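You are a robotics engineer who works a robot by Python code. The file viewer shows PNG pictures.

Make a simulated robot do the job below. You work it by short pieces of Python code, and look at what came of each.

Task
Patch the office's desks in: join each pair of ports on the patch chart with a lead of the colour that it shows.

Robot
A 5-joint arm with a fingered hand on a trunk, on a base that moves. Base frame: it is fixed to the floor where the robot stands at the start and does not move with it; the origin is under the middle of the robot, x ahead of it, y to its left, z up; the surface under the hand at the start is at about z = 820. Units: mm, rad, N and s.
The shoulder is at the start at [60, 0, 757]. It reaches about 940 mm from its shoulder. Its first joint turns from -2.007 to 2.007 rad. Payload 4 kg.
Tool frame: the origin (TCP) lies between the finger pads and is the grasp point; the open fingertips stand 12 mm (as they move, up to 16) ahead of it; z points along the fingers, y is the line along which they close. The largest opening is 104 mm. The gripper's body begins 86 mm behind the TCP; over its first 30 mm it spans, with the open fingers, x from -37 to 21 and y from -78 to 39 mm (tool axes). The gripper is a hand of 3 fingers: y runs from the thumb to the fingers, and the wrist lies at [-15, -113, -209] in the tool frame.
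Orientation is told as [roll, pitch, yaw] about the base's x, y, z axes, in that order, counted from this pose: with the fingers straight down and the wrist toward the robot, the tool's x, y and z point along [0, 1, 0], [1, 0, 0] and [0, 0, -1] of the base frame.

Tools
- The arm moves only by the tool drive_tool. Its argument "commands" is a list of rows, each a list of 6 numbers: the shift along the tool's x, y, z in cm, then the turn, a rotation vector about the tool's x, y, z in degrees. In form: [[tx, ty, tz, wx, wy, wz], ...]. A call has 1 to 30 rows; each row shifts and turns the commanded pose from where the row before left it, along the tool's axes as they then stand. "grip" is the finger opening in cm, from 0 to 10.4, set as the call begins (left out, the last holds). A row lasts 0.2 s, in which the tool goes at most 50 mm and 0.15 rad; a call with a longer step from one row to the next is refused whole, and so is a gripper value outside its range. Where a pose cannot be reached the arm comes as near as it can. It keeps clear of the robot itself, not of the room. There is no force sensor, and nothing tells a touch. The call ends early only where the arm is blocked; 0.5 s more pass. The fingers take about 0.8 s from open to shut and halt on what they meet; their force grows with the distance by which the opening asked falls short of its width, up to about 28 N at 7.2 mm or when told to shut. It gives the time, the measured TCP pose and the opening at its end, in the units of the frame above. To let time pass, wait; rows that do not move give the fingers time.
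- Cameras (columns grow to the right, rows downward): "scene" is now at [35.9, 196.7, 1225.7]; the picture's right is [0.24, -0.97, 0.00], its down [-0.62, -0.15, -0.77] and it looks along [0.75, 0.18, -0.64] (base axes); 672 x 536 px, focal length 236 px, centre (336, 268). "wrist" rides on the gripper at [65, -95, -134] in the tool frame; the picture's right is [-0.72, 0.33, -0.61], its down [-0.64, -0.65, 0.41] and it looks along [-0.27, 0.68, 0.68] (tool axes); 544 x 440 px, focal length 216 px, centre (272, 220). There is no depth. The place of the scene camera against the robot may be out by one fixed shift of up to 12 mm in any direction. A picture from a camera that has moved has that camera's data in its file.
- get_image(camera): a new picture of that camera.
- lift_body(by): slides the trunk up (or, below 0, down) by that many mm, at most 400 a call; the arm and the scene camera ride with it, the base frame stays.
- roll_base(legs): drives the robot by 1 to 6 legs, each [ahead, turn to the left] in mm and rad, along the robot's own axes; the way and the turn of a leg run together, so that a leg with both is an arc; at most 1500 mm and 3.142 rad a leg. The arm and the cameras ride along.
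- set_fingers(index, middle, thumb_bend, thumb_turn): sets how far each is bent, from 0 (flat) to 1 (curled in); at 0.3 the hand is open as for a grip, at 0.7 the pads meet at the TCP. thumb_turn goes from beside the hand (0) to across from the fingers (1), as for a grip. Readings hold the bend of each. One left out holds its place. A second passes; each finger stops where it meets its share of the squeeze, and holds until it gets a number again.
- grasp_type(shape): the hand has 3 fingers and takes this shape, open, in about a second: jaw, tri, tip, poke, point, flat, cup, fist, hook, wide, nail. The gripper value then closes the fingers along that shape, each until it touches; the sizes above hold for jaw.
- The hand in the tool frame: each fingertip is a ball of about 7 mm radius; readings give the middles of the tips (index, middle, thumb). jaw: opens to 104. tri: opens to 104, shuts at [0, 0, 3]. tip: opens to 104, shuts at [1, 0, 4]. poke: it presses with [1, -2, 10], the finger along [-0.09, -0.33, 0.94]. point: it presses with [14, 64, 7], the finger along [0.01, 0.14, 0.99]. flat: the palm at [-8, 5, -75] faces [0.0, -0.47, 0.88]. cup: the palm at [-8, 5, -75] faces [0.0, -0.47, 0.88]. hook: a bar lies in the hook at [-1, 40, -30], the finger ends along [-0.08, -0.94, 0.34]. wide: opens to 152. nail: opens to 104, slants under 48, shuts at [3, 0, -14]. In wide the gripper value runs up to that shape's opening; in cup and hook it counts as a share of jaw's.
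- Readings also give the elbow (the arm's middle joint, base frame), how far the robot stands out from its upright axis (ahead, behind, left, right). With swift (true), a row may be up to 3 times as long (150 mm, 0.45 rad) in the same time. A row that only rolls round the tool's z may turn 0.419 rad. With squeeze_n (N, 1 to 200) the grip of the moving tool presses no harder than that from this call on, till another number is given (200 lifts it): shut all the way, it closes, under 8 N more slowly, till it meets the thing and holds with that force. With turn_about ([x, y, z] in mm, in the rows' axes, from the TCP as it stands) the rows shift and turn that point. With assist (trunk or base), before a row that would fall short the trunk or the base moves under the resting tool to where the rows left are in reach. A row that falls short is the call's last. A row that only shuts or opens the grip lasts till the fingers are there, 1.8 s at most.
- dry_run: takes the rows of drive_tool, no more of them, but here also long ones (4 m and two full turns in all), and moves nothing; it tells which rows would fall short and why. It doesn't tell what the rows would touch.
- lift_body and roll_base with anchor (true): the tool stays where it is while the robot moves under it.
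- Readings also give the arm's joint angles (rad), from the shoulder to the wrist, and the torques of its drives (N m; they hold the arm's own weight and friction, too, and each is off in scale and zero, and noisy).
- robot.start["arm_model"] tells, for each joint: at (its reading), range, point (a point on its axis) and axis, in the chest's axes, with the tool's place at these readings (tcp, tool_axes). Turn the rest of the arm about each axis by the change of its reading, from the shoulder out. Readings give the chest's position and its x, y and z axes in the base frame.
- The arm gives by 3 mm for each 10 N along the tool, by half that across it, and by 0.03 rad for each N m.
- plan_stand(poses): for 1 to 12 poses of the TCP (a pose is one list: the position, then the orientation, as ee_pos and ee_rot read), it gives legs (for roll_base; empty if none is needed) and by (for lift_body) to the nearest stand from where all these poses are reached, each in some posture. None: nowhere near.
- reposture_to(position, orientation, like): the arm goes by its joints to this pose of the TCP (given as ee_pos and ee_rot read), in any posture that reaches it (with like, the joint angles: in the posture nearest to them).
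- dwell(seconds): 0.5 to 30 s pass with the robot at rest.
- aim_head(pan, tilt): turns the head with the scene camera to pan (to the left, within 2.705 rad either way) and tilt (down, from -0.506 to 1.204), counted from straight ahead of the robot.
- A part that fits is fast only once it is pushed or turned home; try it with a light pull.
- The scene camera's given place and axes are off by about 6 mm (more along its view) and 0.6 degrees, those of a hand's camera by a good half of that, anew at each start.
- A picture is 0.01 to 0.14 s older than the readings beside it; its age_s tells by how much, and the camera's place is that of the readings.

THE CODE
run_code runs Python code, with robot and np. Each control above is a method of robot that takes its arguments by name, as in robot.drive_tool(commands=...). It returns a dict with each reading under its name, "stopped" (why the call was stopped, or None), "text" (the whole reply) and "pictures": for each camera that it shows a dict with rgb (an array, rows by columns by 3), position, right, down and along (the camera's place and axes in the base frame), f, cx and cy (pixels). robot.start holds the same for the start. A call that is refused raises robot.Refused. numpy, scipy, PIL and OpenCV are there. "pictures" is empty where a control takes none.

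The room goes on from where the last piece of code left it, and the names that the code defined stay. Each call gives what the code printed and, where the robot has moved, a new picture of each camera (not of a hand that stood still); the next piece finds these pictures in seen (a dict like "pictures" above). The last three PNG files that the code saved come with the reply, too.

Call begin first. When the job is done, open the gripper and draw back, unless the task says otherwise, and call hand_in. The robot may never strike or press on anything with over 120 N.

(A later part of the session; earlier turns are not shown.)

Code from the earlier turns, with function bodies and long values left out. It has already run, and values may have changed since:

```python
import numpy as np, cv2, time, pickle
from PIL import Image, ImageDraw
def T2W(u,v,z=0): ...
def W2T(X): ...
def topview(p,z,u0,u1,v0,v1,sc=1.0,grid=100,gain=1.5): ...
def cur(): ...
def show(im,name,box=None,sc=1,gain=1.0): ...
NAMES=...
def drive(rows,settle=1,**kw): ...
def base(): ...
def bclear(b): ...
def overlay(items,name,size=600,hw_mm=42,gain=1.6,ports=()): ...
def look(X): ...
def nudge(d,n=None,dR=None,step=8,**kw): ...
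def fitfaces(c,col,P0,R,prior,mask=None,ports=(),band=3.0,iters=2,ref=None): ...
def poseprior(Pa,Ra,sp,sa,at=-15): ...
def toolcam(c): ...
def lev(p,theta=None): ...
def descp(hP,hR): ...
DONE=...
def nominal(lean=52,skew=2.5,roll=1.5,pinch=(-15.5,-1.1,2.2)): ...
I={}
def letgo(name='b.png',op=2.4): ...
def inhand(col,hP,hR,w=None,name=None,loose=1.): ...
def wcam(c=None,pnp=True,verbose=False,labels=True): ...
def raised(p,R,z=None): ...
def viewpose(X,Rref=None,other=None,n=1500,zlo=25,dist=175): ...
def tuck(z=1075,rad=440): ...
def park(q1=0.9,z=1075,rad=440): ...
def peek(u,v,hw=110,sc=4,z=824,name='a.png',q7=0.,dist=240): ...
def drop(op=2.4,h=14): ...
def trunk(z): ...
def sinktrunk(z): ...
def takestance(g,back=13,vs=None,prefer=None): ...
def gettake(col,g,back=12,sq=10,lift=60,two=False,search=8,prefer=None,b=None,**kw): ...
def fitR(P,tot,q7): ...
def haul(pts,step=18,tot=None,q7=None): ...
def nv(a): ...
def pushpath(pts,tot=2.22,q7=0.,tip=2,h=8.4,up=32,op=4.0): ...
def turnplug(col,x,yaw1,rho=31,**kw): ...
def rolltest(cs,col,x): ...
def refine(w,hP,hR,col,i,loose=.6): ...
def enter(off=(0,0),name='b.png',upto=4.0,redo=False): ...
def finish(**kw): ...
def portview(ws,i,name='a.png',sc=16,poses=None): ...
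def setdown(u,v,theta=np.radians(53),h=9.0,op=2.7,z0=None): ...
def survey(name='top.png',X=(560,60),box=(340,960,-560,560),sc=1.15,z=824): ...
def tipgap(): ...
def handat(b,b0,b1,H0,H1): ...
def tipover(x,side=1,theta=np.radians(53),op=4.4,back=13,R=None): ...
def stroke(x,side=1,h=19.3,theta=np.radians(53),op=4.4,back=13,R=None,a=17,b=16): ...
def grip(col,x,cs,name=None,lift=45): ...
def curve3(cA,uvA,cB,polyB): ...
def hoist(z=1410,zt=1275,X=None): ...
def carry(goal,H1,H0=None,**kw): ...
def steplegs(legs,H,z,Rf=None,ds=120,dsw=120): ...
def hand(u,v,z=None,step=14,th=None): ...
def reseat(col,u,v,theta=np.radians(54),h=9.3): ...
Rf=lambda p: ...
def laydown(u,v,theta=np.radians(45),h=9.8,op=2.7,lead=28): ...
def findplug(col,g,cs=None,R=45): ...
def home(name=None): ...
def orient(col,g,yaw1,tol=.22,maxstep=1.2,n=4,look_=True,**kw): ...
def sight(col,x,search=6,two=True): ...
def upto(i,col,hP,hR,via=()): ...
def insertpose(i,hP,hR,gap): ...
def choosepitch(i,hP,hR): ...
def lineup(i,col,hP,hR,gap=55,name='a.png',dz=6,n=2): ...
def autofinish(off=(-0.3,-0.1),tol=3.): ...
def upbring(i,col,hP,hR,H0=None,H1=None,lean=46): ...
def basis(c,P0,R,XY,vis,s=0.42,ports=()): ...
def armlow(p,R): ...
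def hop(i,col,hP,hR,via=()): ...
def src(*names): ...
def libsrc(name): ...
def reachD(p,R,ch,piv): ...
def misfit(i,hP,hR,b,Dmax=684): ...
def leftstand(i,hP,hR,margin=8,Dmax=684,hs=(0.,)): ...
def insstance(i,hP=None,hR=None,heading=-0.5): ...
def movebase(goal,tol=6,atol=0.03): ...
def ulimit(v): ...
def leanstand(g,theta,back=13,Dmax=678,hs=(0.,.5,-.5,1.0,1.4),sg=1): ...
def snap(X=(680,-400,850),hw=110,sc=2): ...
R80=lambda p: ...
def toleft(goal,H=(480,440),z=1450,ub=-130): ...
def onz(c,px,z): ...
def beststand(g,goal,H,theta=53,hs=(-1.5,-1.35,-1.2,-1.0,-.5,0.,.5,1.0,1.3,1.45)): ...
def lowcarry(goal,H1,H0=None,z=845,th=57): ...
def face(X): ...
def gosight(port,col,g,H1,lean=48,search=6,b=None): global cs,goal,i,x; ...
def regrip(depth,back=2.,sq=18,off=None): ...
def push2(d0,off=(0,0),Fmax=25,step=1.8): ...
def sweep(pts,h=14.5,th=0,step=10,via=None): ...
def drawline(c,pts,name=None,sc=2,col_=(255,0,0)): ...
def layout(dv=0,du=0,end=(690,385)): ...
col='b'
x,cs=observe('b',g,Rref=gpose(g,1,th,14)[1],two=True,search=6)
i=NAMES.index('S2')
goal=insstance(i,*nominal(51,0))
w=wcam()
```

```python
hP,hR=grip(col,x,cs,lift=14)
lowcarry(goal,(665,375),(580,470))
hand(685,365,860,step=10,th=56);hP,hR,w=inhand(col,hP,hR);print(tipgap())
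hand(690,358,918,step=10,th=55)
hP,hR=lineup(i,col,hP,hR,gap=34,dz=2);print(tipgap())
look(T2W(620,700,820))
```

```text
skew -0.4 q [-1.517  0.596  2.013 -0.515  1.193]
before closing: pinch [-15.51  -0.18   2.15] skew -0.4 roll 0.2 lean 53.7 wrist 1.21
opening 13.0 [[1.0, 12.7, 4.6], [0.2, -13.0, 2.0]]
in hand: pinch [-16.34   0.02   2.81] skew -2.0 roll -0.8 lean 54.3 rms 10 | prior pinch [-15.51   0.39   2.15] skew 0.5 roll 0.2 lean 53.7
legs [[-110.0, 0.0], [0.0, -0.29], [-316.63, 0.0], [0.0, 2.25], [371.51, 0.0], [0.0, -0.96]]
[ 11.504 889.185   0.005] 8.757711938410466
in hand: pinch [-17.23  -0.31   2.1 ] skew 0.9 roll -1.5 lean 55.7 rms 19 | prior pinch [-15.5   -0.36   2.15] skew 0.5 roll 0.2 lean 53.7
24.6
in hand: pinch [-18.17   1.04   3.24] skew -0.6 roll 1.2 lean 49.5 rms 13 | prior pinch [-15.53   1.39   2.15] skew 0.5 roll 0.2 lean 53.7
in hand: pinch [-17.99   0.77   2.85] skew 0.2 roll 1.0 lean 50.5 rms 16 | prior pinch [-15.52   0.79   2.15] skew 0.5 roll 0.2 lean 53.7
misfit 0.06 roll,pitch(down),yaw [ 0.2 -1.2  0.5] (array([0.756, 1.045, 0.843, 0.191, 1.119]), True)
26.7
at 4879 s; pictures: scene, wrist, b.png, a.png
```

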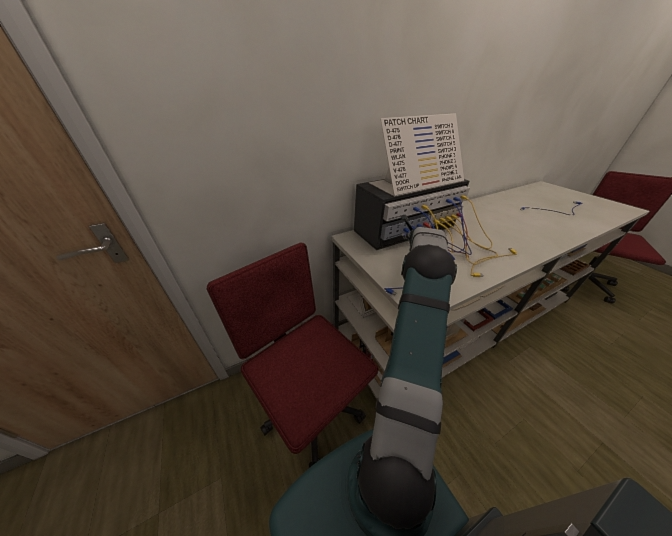

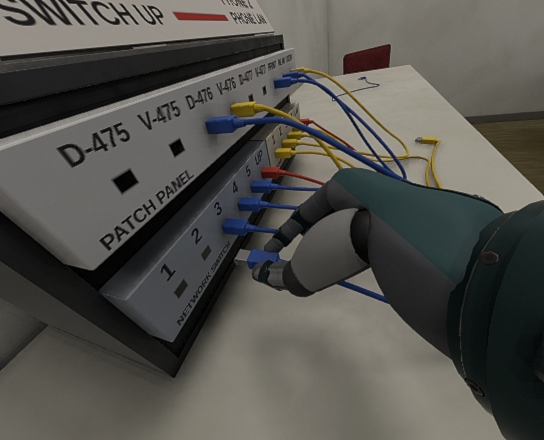

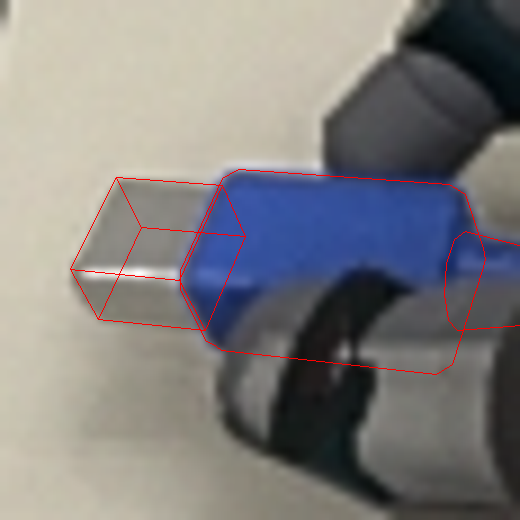

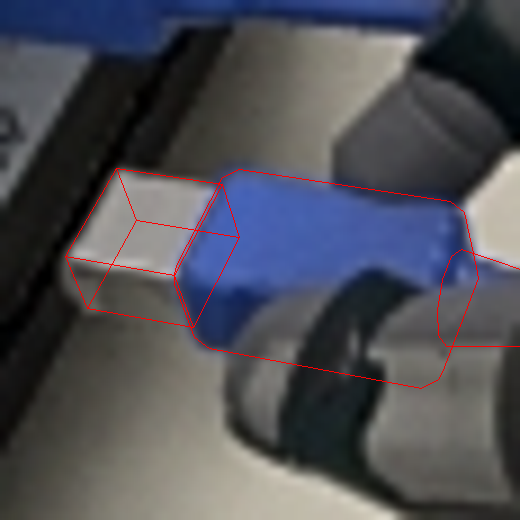

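```python
ok=autofinish(off=(-0.3,0.3));print(ok,DONE)
```

```text
near fit: pinch [-17.89   0.72   3.13] skew 0.1 roll 0.9 lean 48.5 rms 21 tip moved [-0.03  0.1   0.75]
start [-3.081 -0.945  0.069] F -0.3 ports 19 opening 12.0
  [-0.935 -0.347  0.642] [ 0.097  0.185 -0.392] depth -1.0 F -0.1
  [0.493 0.337 1.024] [ 0.185  0.13  -0.192] depth 0.3 F 0.5
  [ 1.081 -0.133  0.995] [ 0.476  0.467 -1.032] depth 0.6 F 1.1
  [ 3.699 -0.885 -0.925] [ 1.138  0.534 -1.612] depth 2.6 F 3.3
  [ 4.178 -1.023 -0.055] [ 1.227  1.134 -2.866] depth 3.0 F 3.8
  [ 6.027 -0.145  0.425] [ 1.541  0.85  -2.84 ] depth 4.6 F 5.7
  [ 7.7 -0.5  0.7] [ 1.8  1.  -3.2] depth 6.0 F 6.2 sq 10 gap 23.5
  [ 8.9 -0.6  1.8] [ 2.4  1.4 -4. ] depth 6.6 F 8.5 sq 10 gap 24.0
  [ 9.8 -0.8  1.7] [ 2.8  1.5 -4.3] depth 7.2 F 11.9 sq 14 gap 24.0
  [11.  -0.7  1.3] [ 3.2  1.4 -4. ] depth 7.9 F 14.6 sq 14 gap 23.3
  [14.4 -0.2  1. ] [ 2.7  1.4 -4. ] depth 11.8 F 12.8 sq 14 gap 24.1
  [15.3 -0.5  1.3] [ 2.7  1.6 -4.4] depth 12.7 F 17.1 sq 14 gap 24.1
  [16.6  0.1  1.7] [ 3.9  1.5 -4.1] depth 12.8 F 18.2 sq 14 gap 24.1
pulled with 3.5 N [13.469  0.921 -1.361]
gap to the panel -0.7 -0.2
done
True {'P4': 'y', 'PLAN': 'r', 'S5': 'b', 'SUP': 'r', 'P3': 'y', 'P2': 'y', 'P1': 'y', 'DOOR': 'y', 'PRINT': 'b', 'V476': 'y', 'S4': 'b', 'D476': 'b', 'S3': 'b', 'WLAN': 'b', 'S2': 'b'}
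at 4905 s; pictures: scene, wrist, a.png, b.png
```

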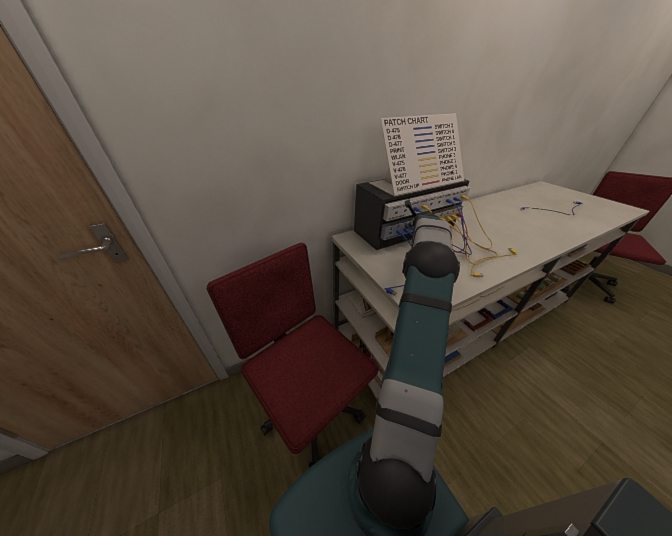

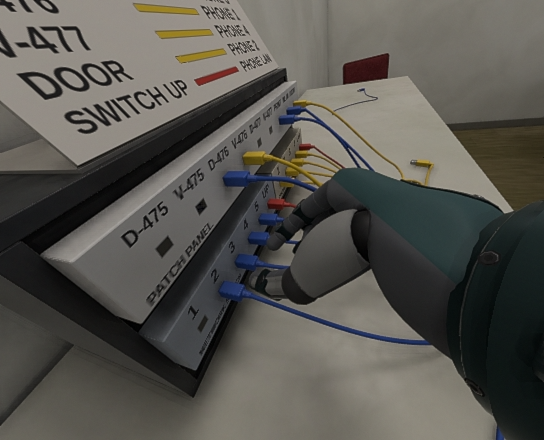

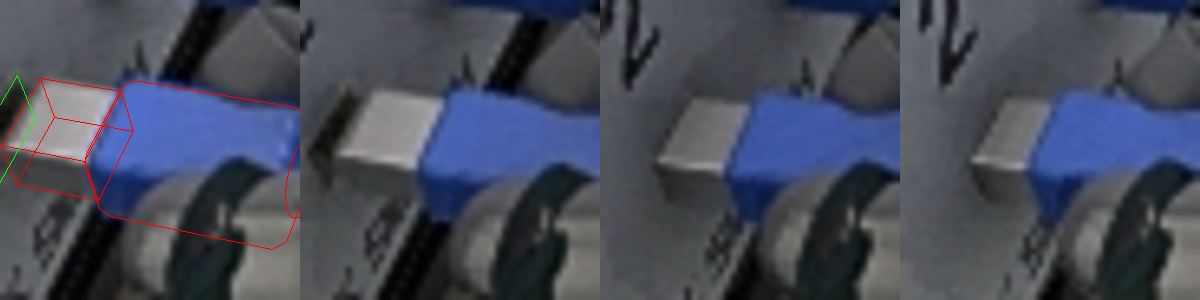

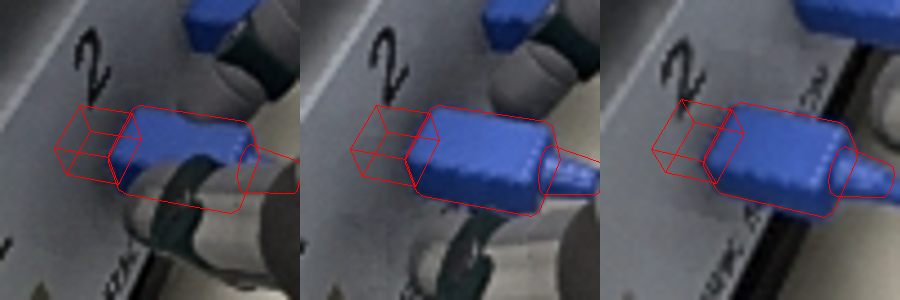

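```python
nudge(T2W(-15,60,5),step=10);tuck()
peek(520,420,hw=180,sc=2.8,dist=260)
```

```text
at 4915 s; pictures: scene, wrist, a.png
```

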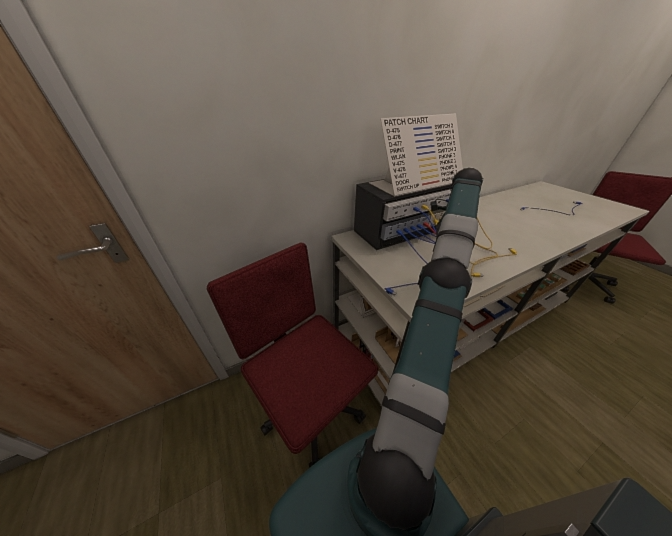

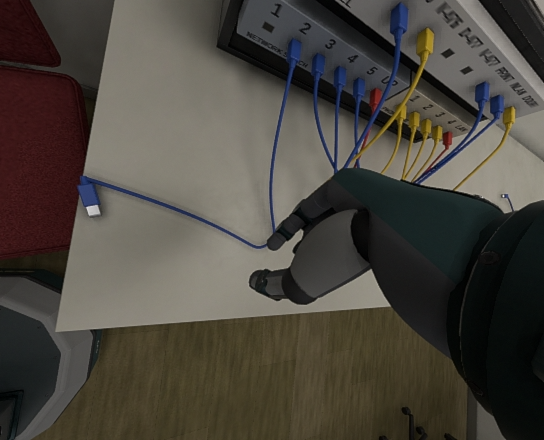

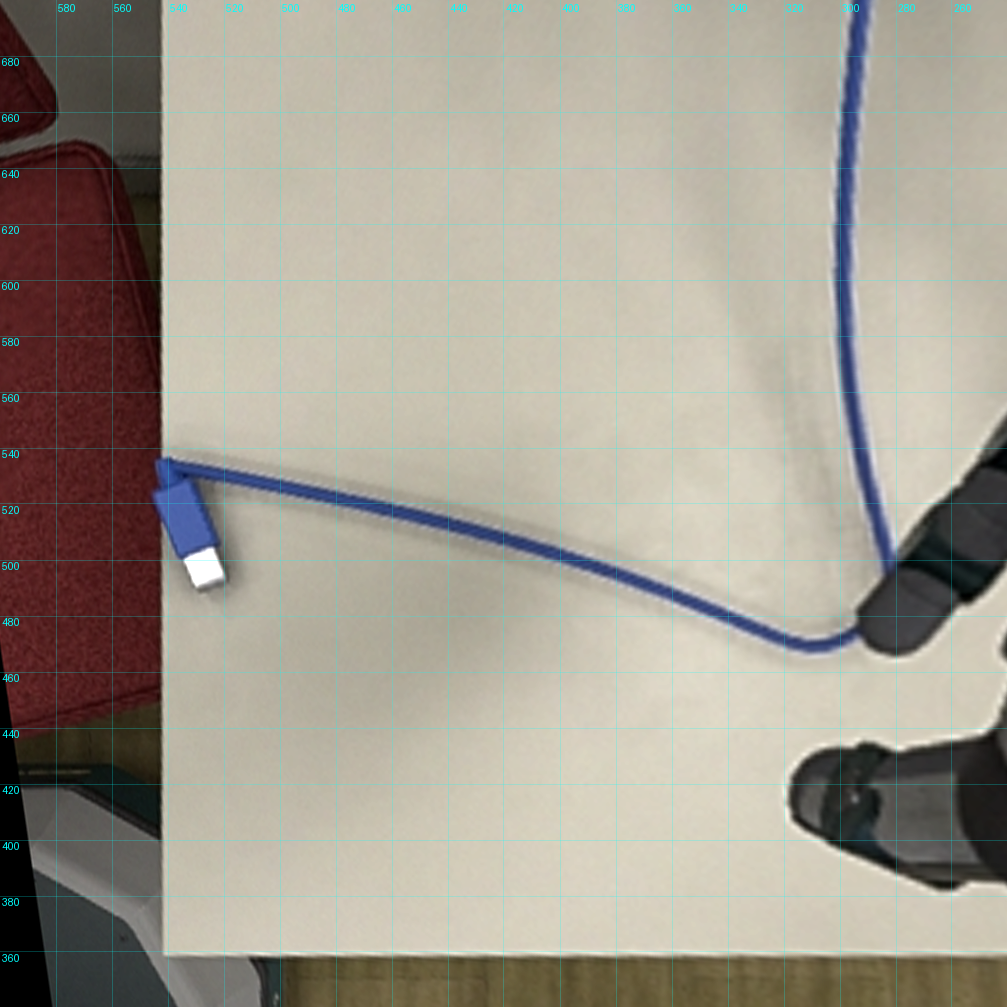

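```python
V_=np.array([472,300.]);pts=[V_+185*nv(a) for a in np.radians([86,78,70,60,50,42,36])]
w,w2=pushpath(pts,h=7.8)
hand(500,430,960,th=10,step=20);w3=wcam();topview(w3,824,400,760,220,580,2.7,20,1.5).save('a.png')
```

```text
tip at [483.968 485.14  829.871] wrist 0.65
at 4934 s; pictures: scene, wrist, a.png
```

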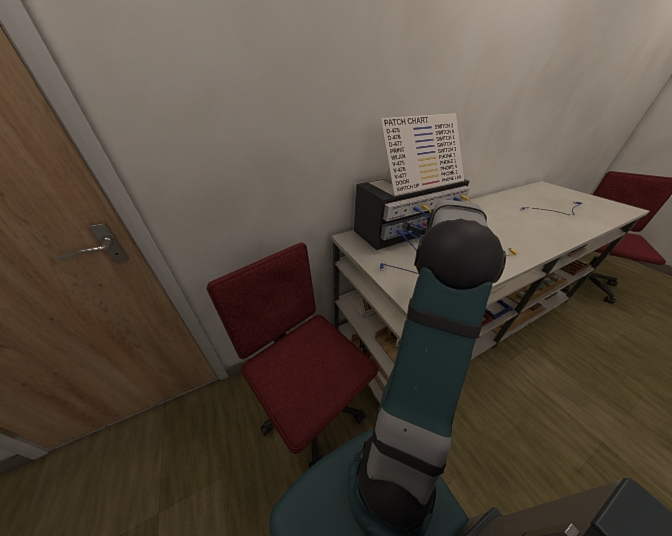

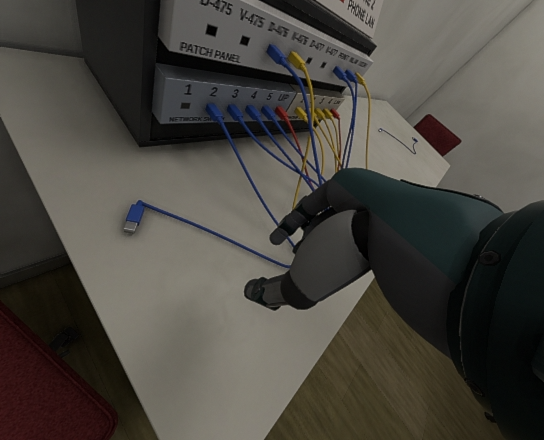

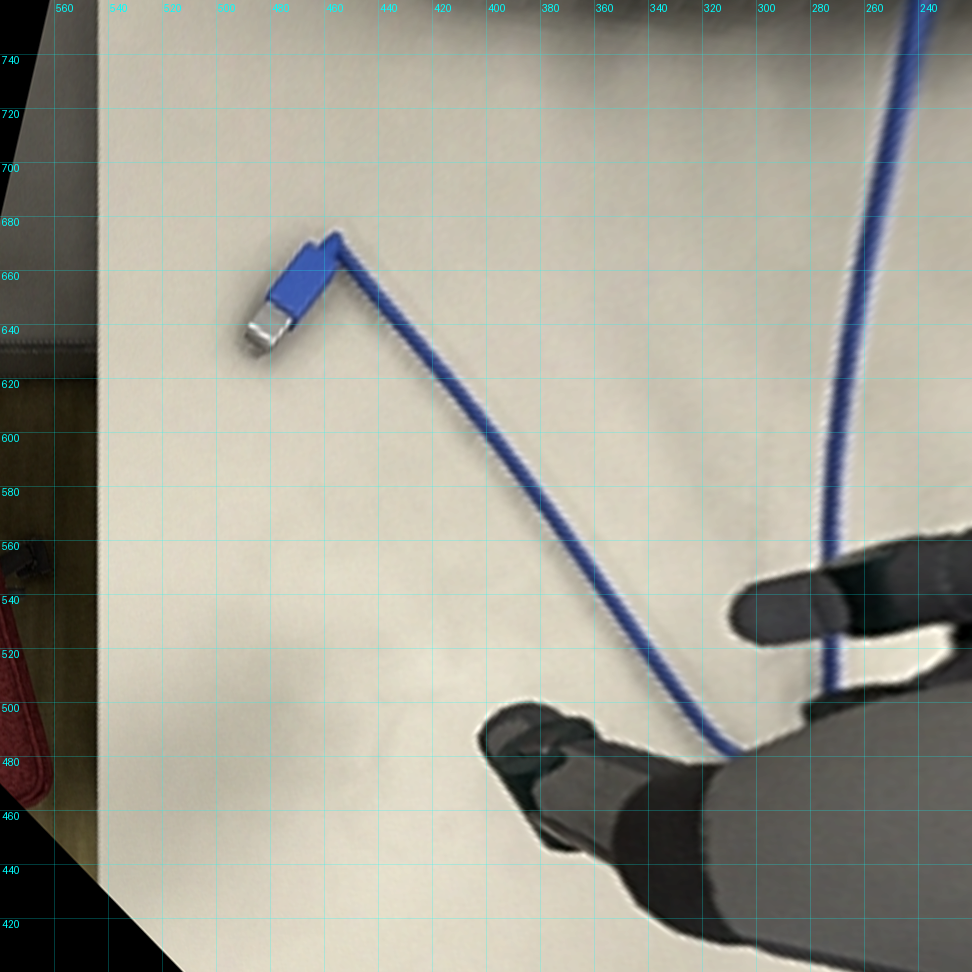

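```python
tuck();movebase([0,330,-1.0]);face((480,0))
peek(500,20,hw=230,sc=2.2,dist=330)
Image.fromarray(wcam()['rgb']).resize((1088,880),Image.LANCZOS).save('b.png')
```

```text
at 4955 s; pictures: scene, wrist, a.png, b.png
```

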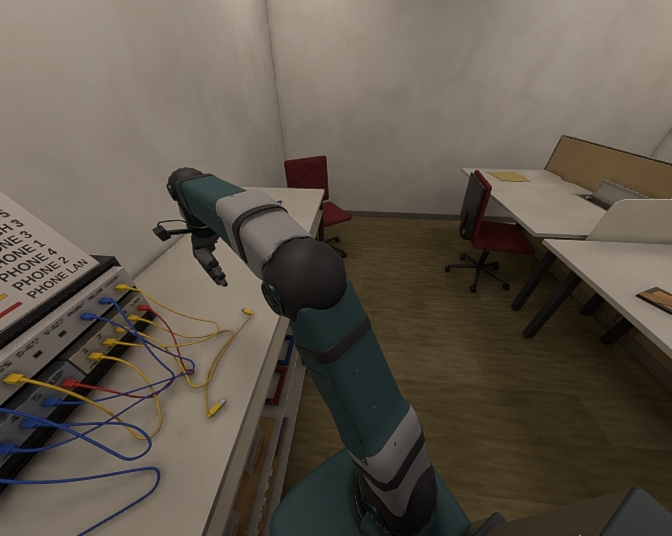

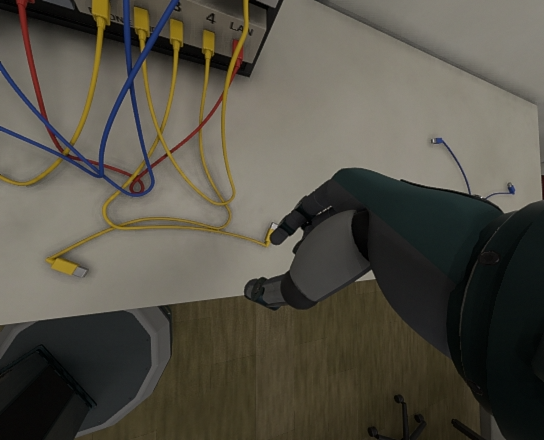

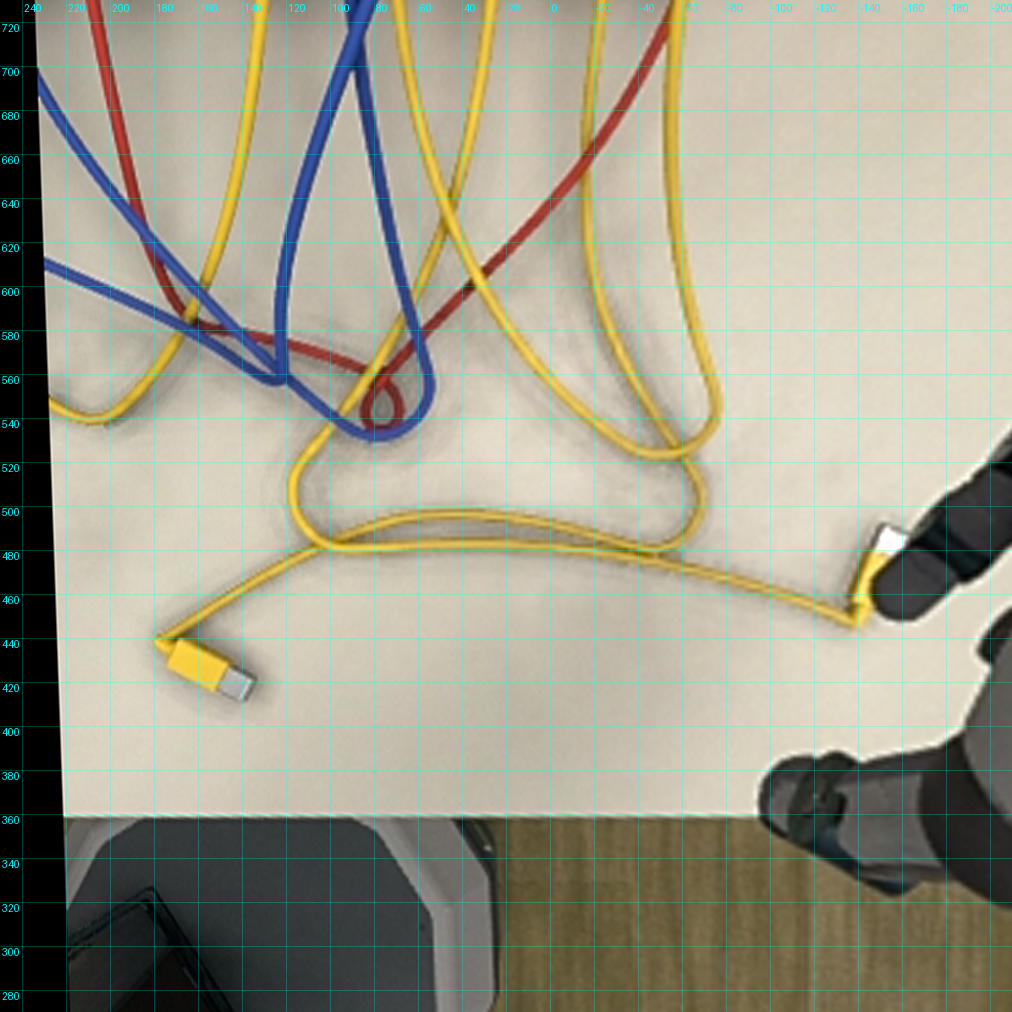

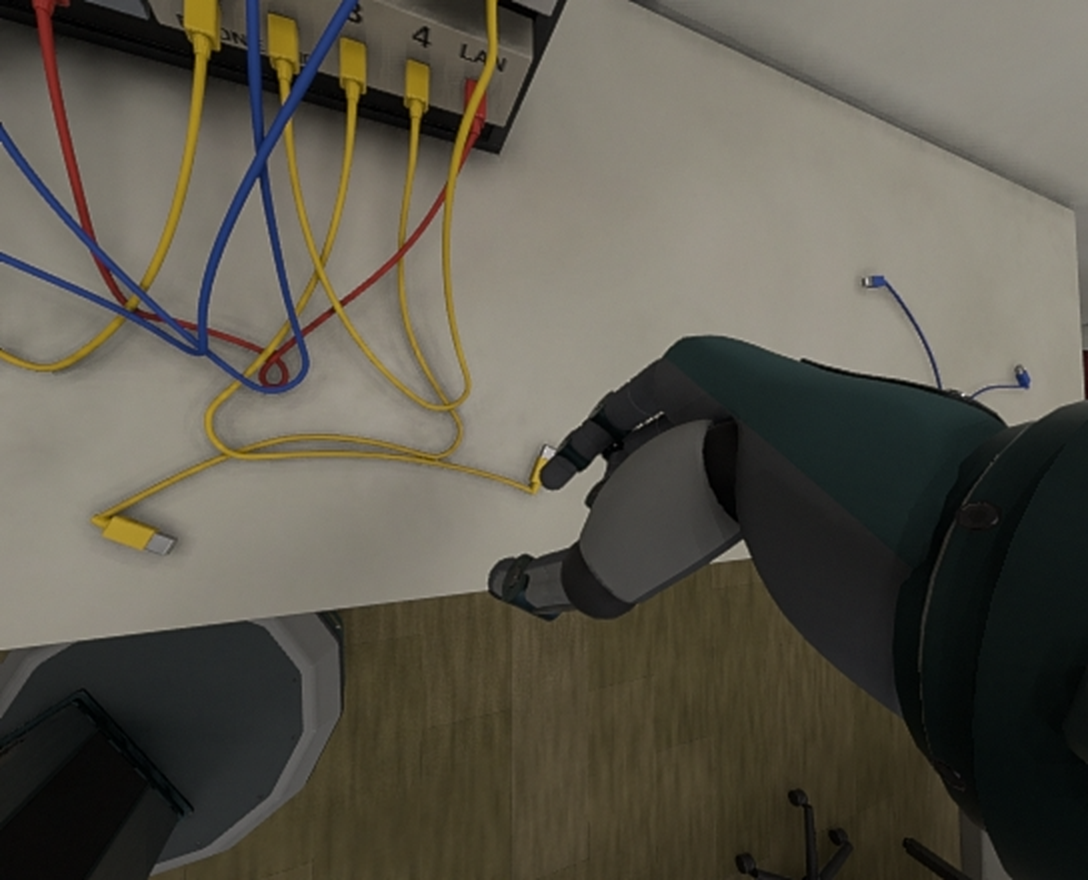

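```python
col='y'
gosight('V475',col,[479,-152,np.radians(-20)],(500,190),lean=51,search=8)
```

```text
goal [ 18.95  864.025   0.   ]
[ 20.  673.2  -1.2] [[0.0, 0.16], [-220.78, 0.0], [0.0, 1.04], [110.0, 0.0]]
plug [ 478.2 -153.5] yaw -24.5 lift -2.1 pitch -2.0 roll -1.7 rms 0.16
[(np.float64(0.164), -2), (np.float64(0.179), -2), (np.float64(0.188), -27), (np.float64(0.195), 112)]
[ 478.2 -153.5] yaw -24.5 lift -2.1 pitch -2.0 roll -1.7 skew 5.1
at 4971 s; pictures: scene, wrist, a.png
```

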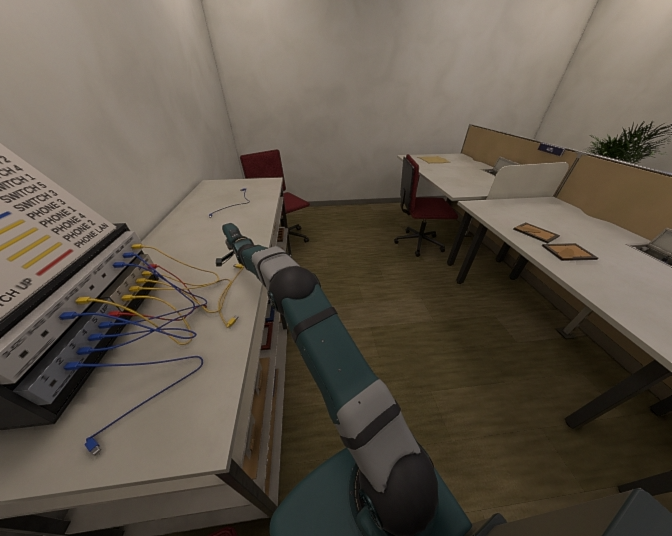

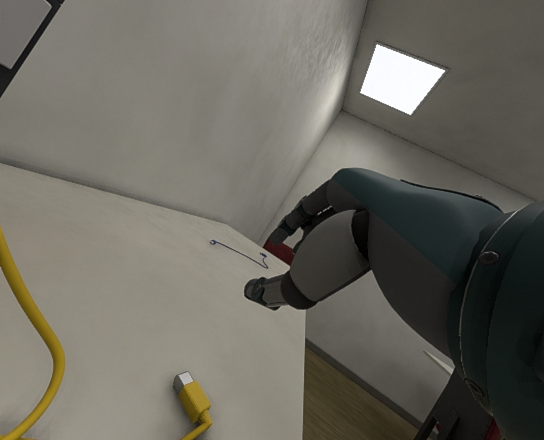

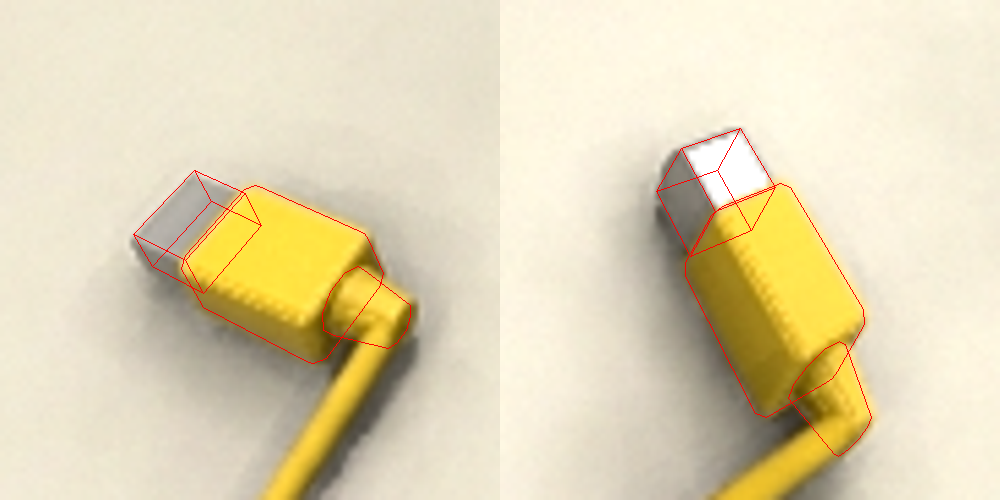

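```python
x[3]=0.;x[4]=0.
hP,hR=grip(col,x,cs,lift=25)
hand(468,-115,940,step=12,th=57);ims=[wcam(pnp=False)['rgb']]
trunk(1040)
hand(470,30,1050,step=14,th=57);ims.append(wcam(pnp=False)['rgb'])
hand(480,150,1060,step=14,th=57);hP,hR,w=inhand(col,hP,hR,name='b.png');ims.append(w['rgb']);show(np.hstack(ims),'a.png');print(tipgap())
```

```text
skew 4.4 q [-0.085  1.209  0.803  0.04   1.119]
before closing: pinch [-14.86   0.65   4.73] skew 4.5 roll -0.5 lean 55.6 wrist 0.96
opening 12.1 [[1.5, 11.0, 4.9], [0.4, -14.8, 2.9]]
in hand: pinch [-13.85  -1.18   4.32] skew 0.7 roll 0.6 lean 53.2 rms 17 | prior pinch [-14.91  -1.35   4.73] skew 2.5 roll -0.5 lean 55.6
in hand: pinch [-15.16  -0.38   4.46] skew 0.8 roll -0.1 lean 53.2 rms 22 | prior pinch [-14.87  -0.4    4.73] skew 2.5 roll -0.5 lean 55.6
26.5
at 4992 s; pictures: scene, wrist, b.png, a.png
```

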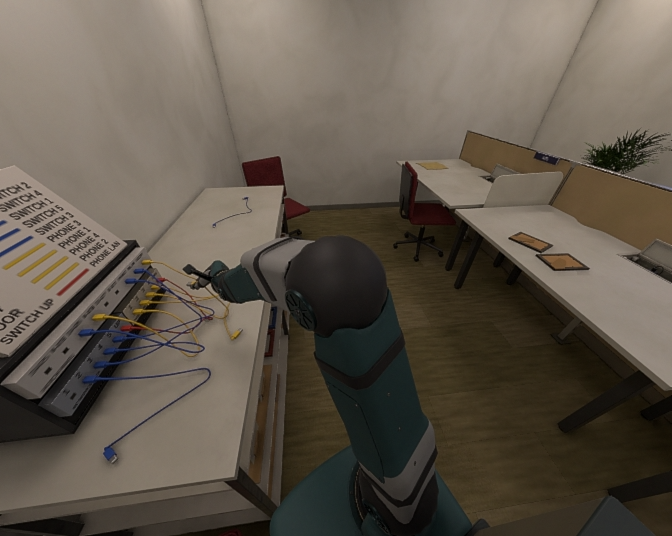

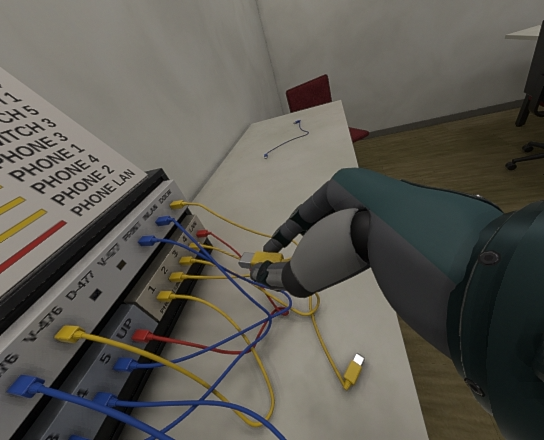

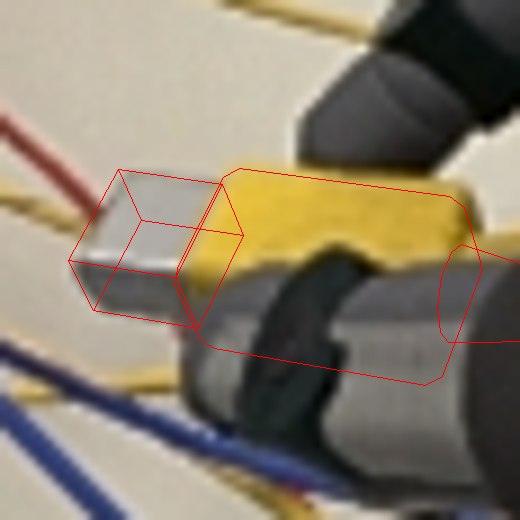

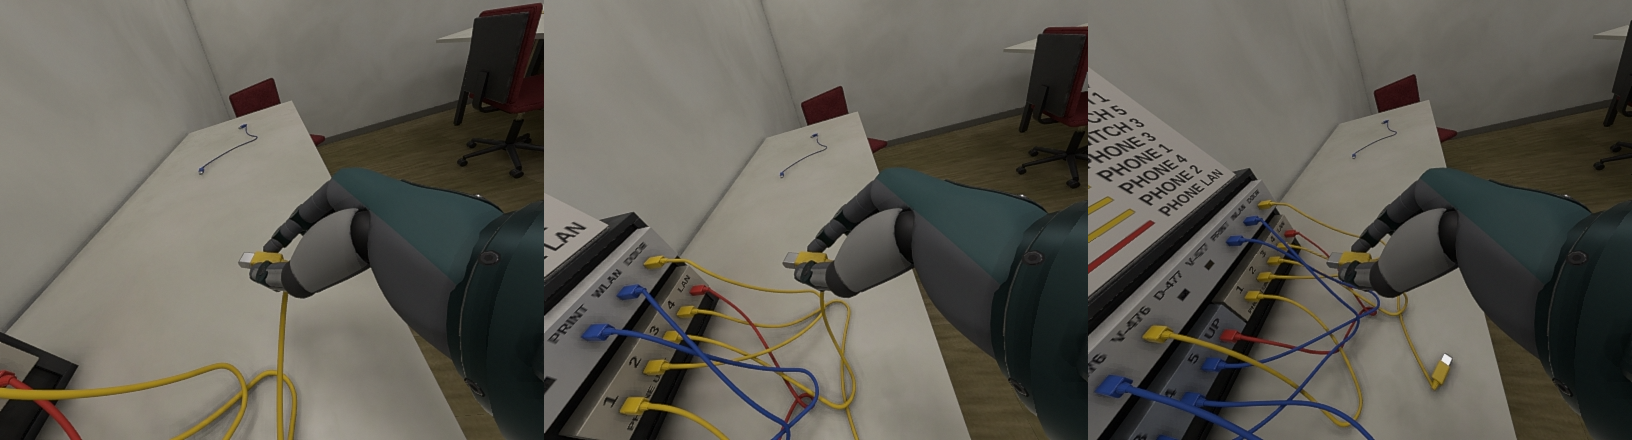

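```python
carry(goal,(510,200),(485,160),z=1055,Rf=lambda p:lev(p,np.radians(58)),ds=115,dsw=130);print(base(),bclear(base()),tipgap())
X=W2T(cur()[0]);trunk(1070)
hand(570,255,1070,step=14,th=58);ims=[wcam(pnp=False)['rgb']]
hand(630,305,1050,step=12,th=58);ims.append(wcam(pnp=False)['rgb'])
hand(665,310,1028,step=10,th=56);hP,hR,w=inhand(col,hP,hR);ims.append(w['rgb']);show(np.hstack(ims),'b.png')
hP,hR=lineup(i,col,hP,hR,gap=42);print(tipgap())
```

```text
legs [[-200.0, 0.0], [0.0, 1.08], [17.35, 0.0], [0.0, 0.12], [50.0, 0.0]]
[ 19.92  860.899  -0.   ] 7.006152191515639 26.2
in hand: pinch [-14.52   0.02   4.14] skew 2.8 roll -0.2 lean 52.3 rms 17 | prior pinch [-14.87  -0.45   4.73] skew 2.5 roll -0.5 lean 55.6
in hand: pinch [-14.42  -0.06   4.26] skew 2.9 roll -0.6 lean 51.9 rms 18 | prior pinch [-14.87  -0.45   4.73] skew 2.5 roll -0.5 lean 55.6
misfit 0.82 roll,pitch(down),yaw [-0.7  1.7 -1.7] (array([0.746, 1.019, 0.871, 0.217, 1.108]), True)
25.0
at 5031 s; pictures: scene, wrist, b.png, a.png
```

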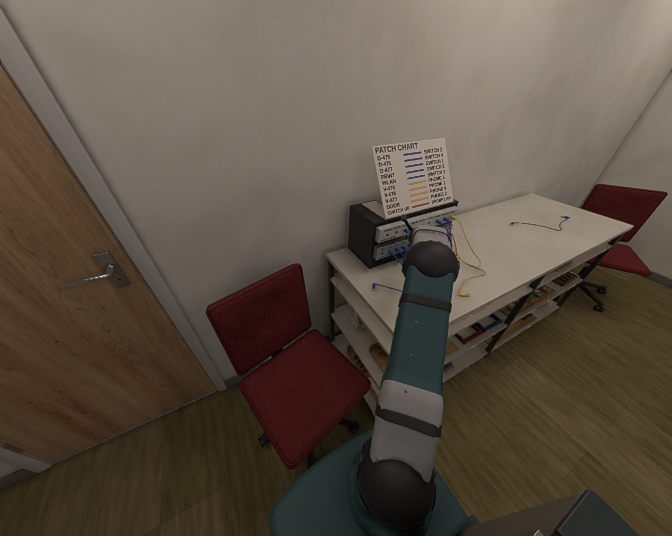

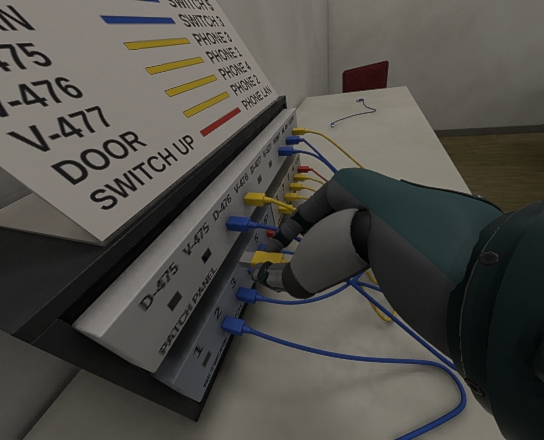

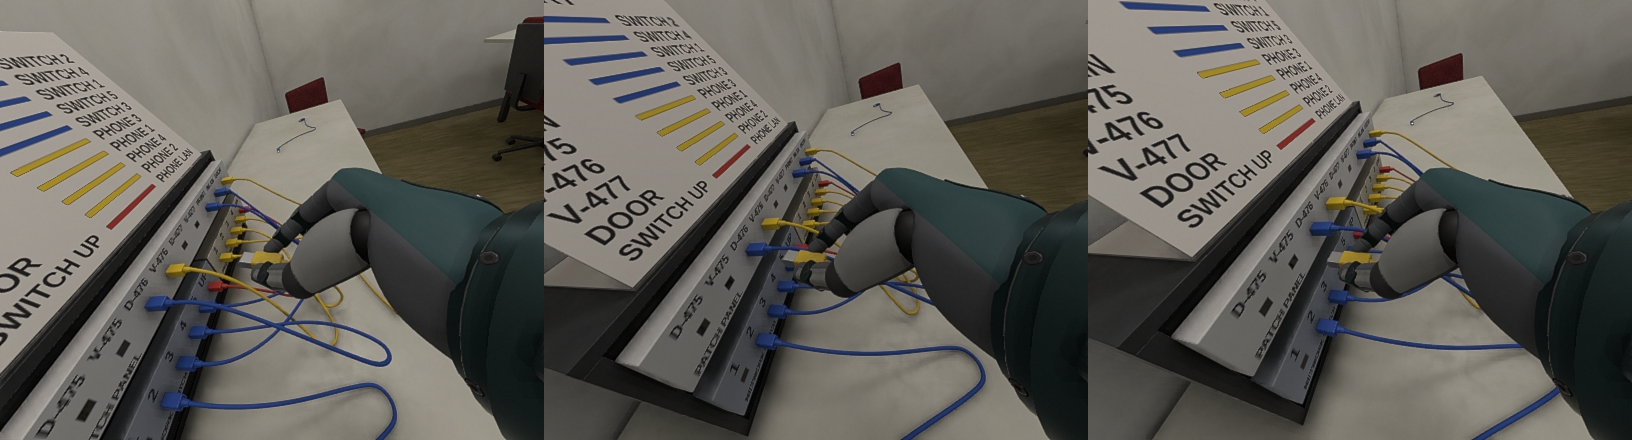

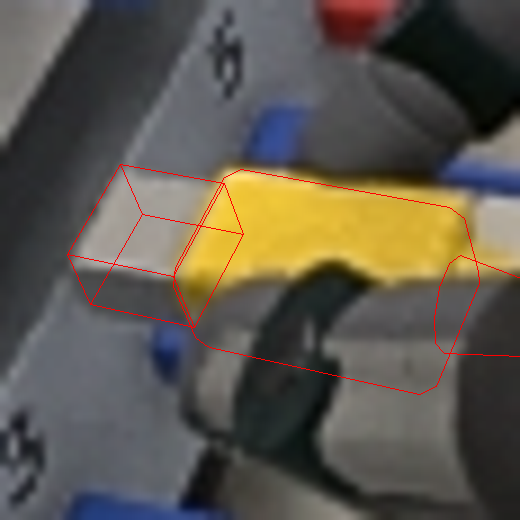

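```python
Pa,Ra=nominal(54.5,0.,0,(-14.6,-0.2,4.0));I['grasp']=(Pa,Ra)
hP,hR,w=inhand(col,hP,hR,name='a.png',loose=1.8)
```

```text
in hand: pinch [-14.2   -0.17   3.94] skew 2.0 roll 0.1 lean 51.5 rms 17 | prior pinch [-14.59  -0.45   4.  ] skew 0.7 roll 0.0 lean 54.5
at 5033 s; pictures: a.png
```

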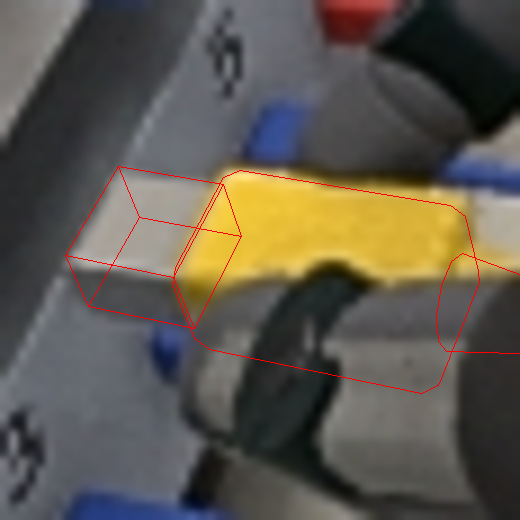

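```python
res=[]
for lean_,sk_ in((56,-2),(53,-3),(58,0),(54,0)):
    Pa,Ra=nominal(lean_,sk_,0,(-14.4,-0.2,3.6));pr=poseprior(Pa,Ra,np.array([1.5,.6,.8]),np.array([.03,.06,.02]))
    P,R,q,cv=fitfaces(toolcam(w),col,Pa,Ra,pr,iters=3);print(descp(P,R),round(q,1),np.round(W2T(w['tR']@(P+12*R[:,0]-I['piv'])),2));res.append((P,R))
overlay([(toolcam(w),P,R) for P,R in res],'a.png',size=420,hw_mm=24)
```

```text
pinch [-13.94  -0.09   3.67] skew 0.6 roll 0.6 lean 50.9 17.9 [-0.35  1.23  1.01]
pinch [-13.94   0.06   3.8 ] skew 0.0 roll 0.6 lean 50.3 17.9 [-0.31  1.34  1.11]
pinch [-14.04  -0.2    3.67] skew 1.5 roll 0.3 lean 51.6 17.6 [-0.3   0.9   0.71]
pinch [-14.08  -0.12   3.8 ] skew 1.3 roll 0.3 lean 51.3 17.2 [-0.25  0.88  0.68]
at 5033 s; pictures: a.png
```

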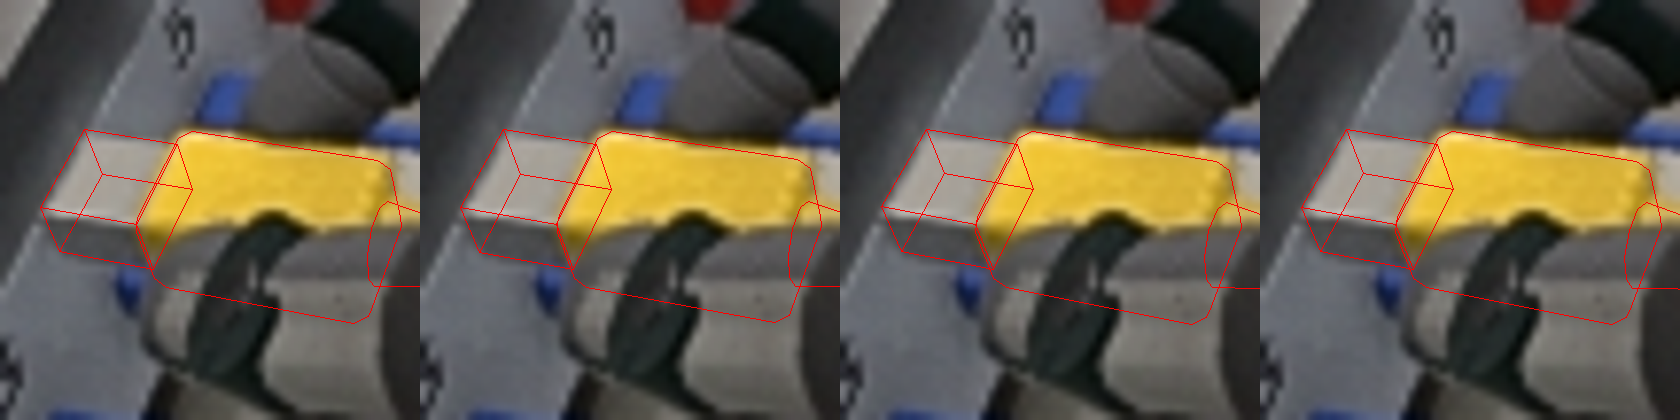

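```python
hP,hR=res[3];piv=hP+12*hR[:,0];c_,a_,err,e_=choosepitch(i,hP,hR);print(c_,e_)
I.update(hP=hP,hR=hR,piv=piv,misfit=c_)
ok=autofinish(off=(-0.2,0.3));print(ok,DONE)
```

```text
0.07404380255453336 [-0.249 -0.267 -0.601]
near fit: pinch [-14.1   -0.08   3.64] skew 1.2 roll -0.1 lean 52.4 rms 22 tip moved [-0.06 -0.02 -0.32]
start [-3.446 -0.882  0.055] F 0.1 ports 12 opening 12.0
  [-0.413 -0.04   0.15 ] [-0.071  0.161 -0.377] depth -0.3 F 0.4
  [ 0.46  -0.587 -0.366] [-0.086  0.205 -0.416] depth 0.5 F 0.3
  [ 0.947 -0.006  0.81 ] [-0.291  0.526 -2.168] depth 1.2 F 1.6
  [ 3.53  -0.743  0.668] [ 0.987  0.724 -1.449] depth 2.6 F 2.2
  [ 3.898 -0.422  1.09 ] [ 1.33   0.533 -2.201] depth 2.6 F 4.6
NOT IN
False {'P4': 'y', 'PLAN': 'r', 'S5': 'b', 'SUP': 'r', 'P3': 'y', 'P2': 'y', 'P1': 'y', 'DOOR': 'y', 'PRINT': 'b', 'V476': 'y', 'S4': 'b', 'D476': 'b', 'S3': 'b', 'WLAN': 'b', 'S2': 'b'}
at 5048 s; pictures: scene, wrist, a.png, b.png
```

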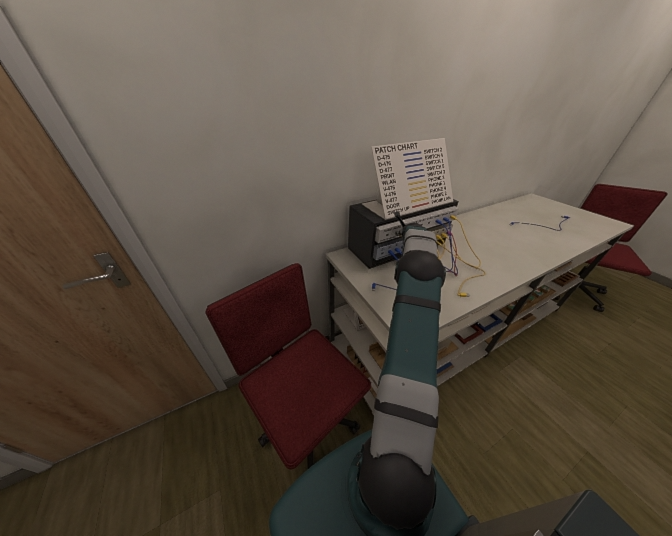

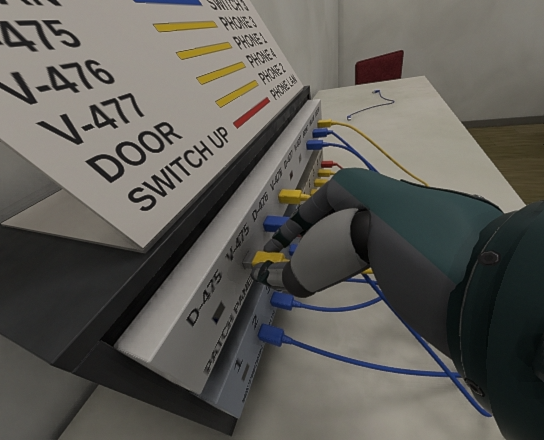

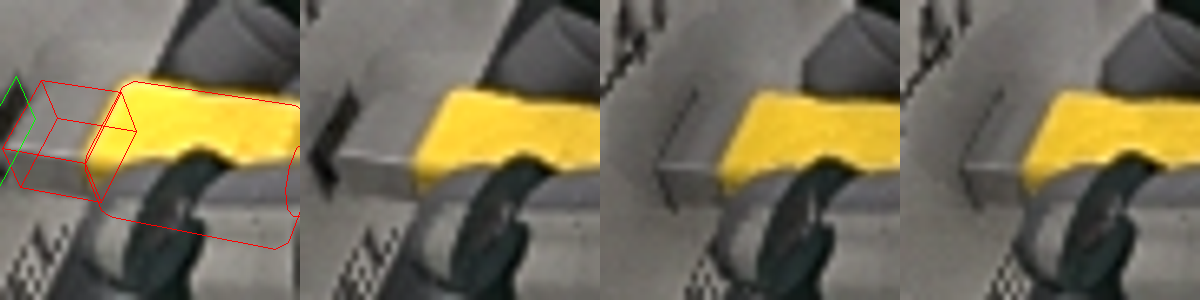

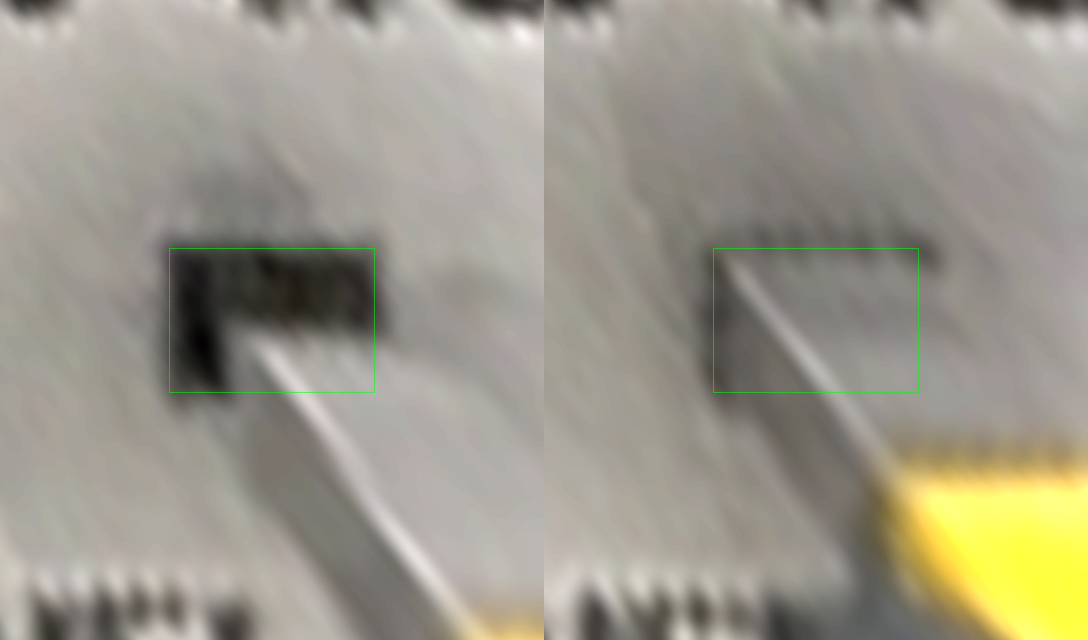

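```python
ok=home()
if ok: letgo()
else: portview([I['w0'],I['w']],I['i'],'b.png')
print(ok,DONE)
```

```text
[ 5.5 -0.8  1.3] [ 2.1  0.4 -2. ] depth 3.5 F 7.6 sq 10 gap 25.9
  [ 7.1 -0.4  0.9] [ 2.1  0.3 -1.6] depth 5.0 F 7.5 sq 10 gap 25.9
  [ 8.7 -0.6  0.8] [ 3.1  0.2 -1.5] depth 5.8 F 12.4 sq 14 gap 24.6
  [ 9.5 -0.6  0.9] [ 3.8  0.3 -1.4] depth 5.9 F 16.0 sq 14 gap 24.6
  [11.3 -0.4  0.3] [ 3.9 -0.4 -0.5] depth 7.6 F 17.7 sq 14 gap 24.4
  [15.3  0.1 -0.1] [ 3.3 -1.1  0.4] depth 12.2 F 16.2 sq 14 gap 24.8
  [16.3  0.3  0.5] [ 4.2 -0.9  0.5] depth 12.2 F 18.2 sq 14 gap 24.4
pulled with 2.7 N [13.383  0.337 -1.111]
gap to the panel -1.0 -0.3
True {'P4': 'y', 'PLAN': 'r', 'S5': 'b', 'SUP': 'r', 'P3': 'y', 'P2': 'y', 'P1': 'y', 'DOOR': 'y', 'PRINT': 'b', 'V476': 'y', 'S4': 'b', 'D476': 'b', 'S3': 'b', 'WLAN': 'b', 'S2': 'b', 'V475': 'y'}
at 5061 s; pictures: scene, wrist, b.png
```

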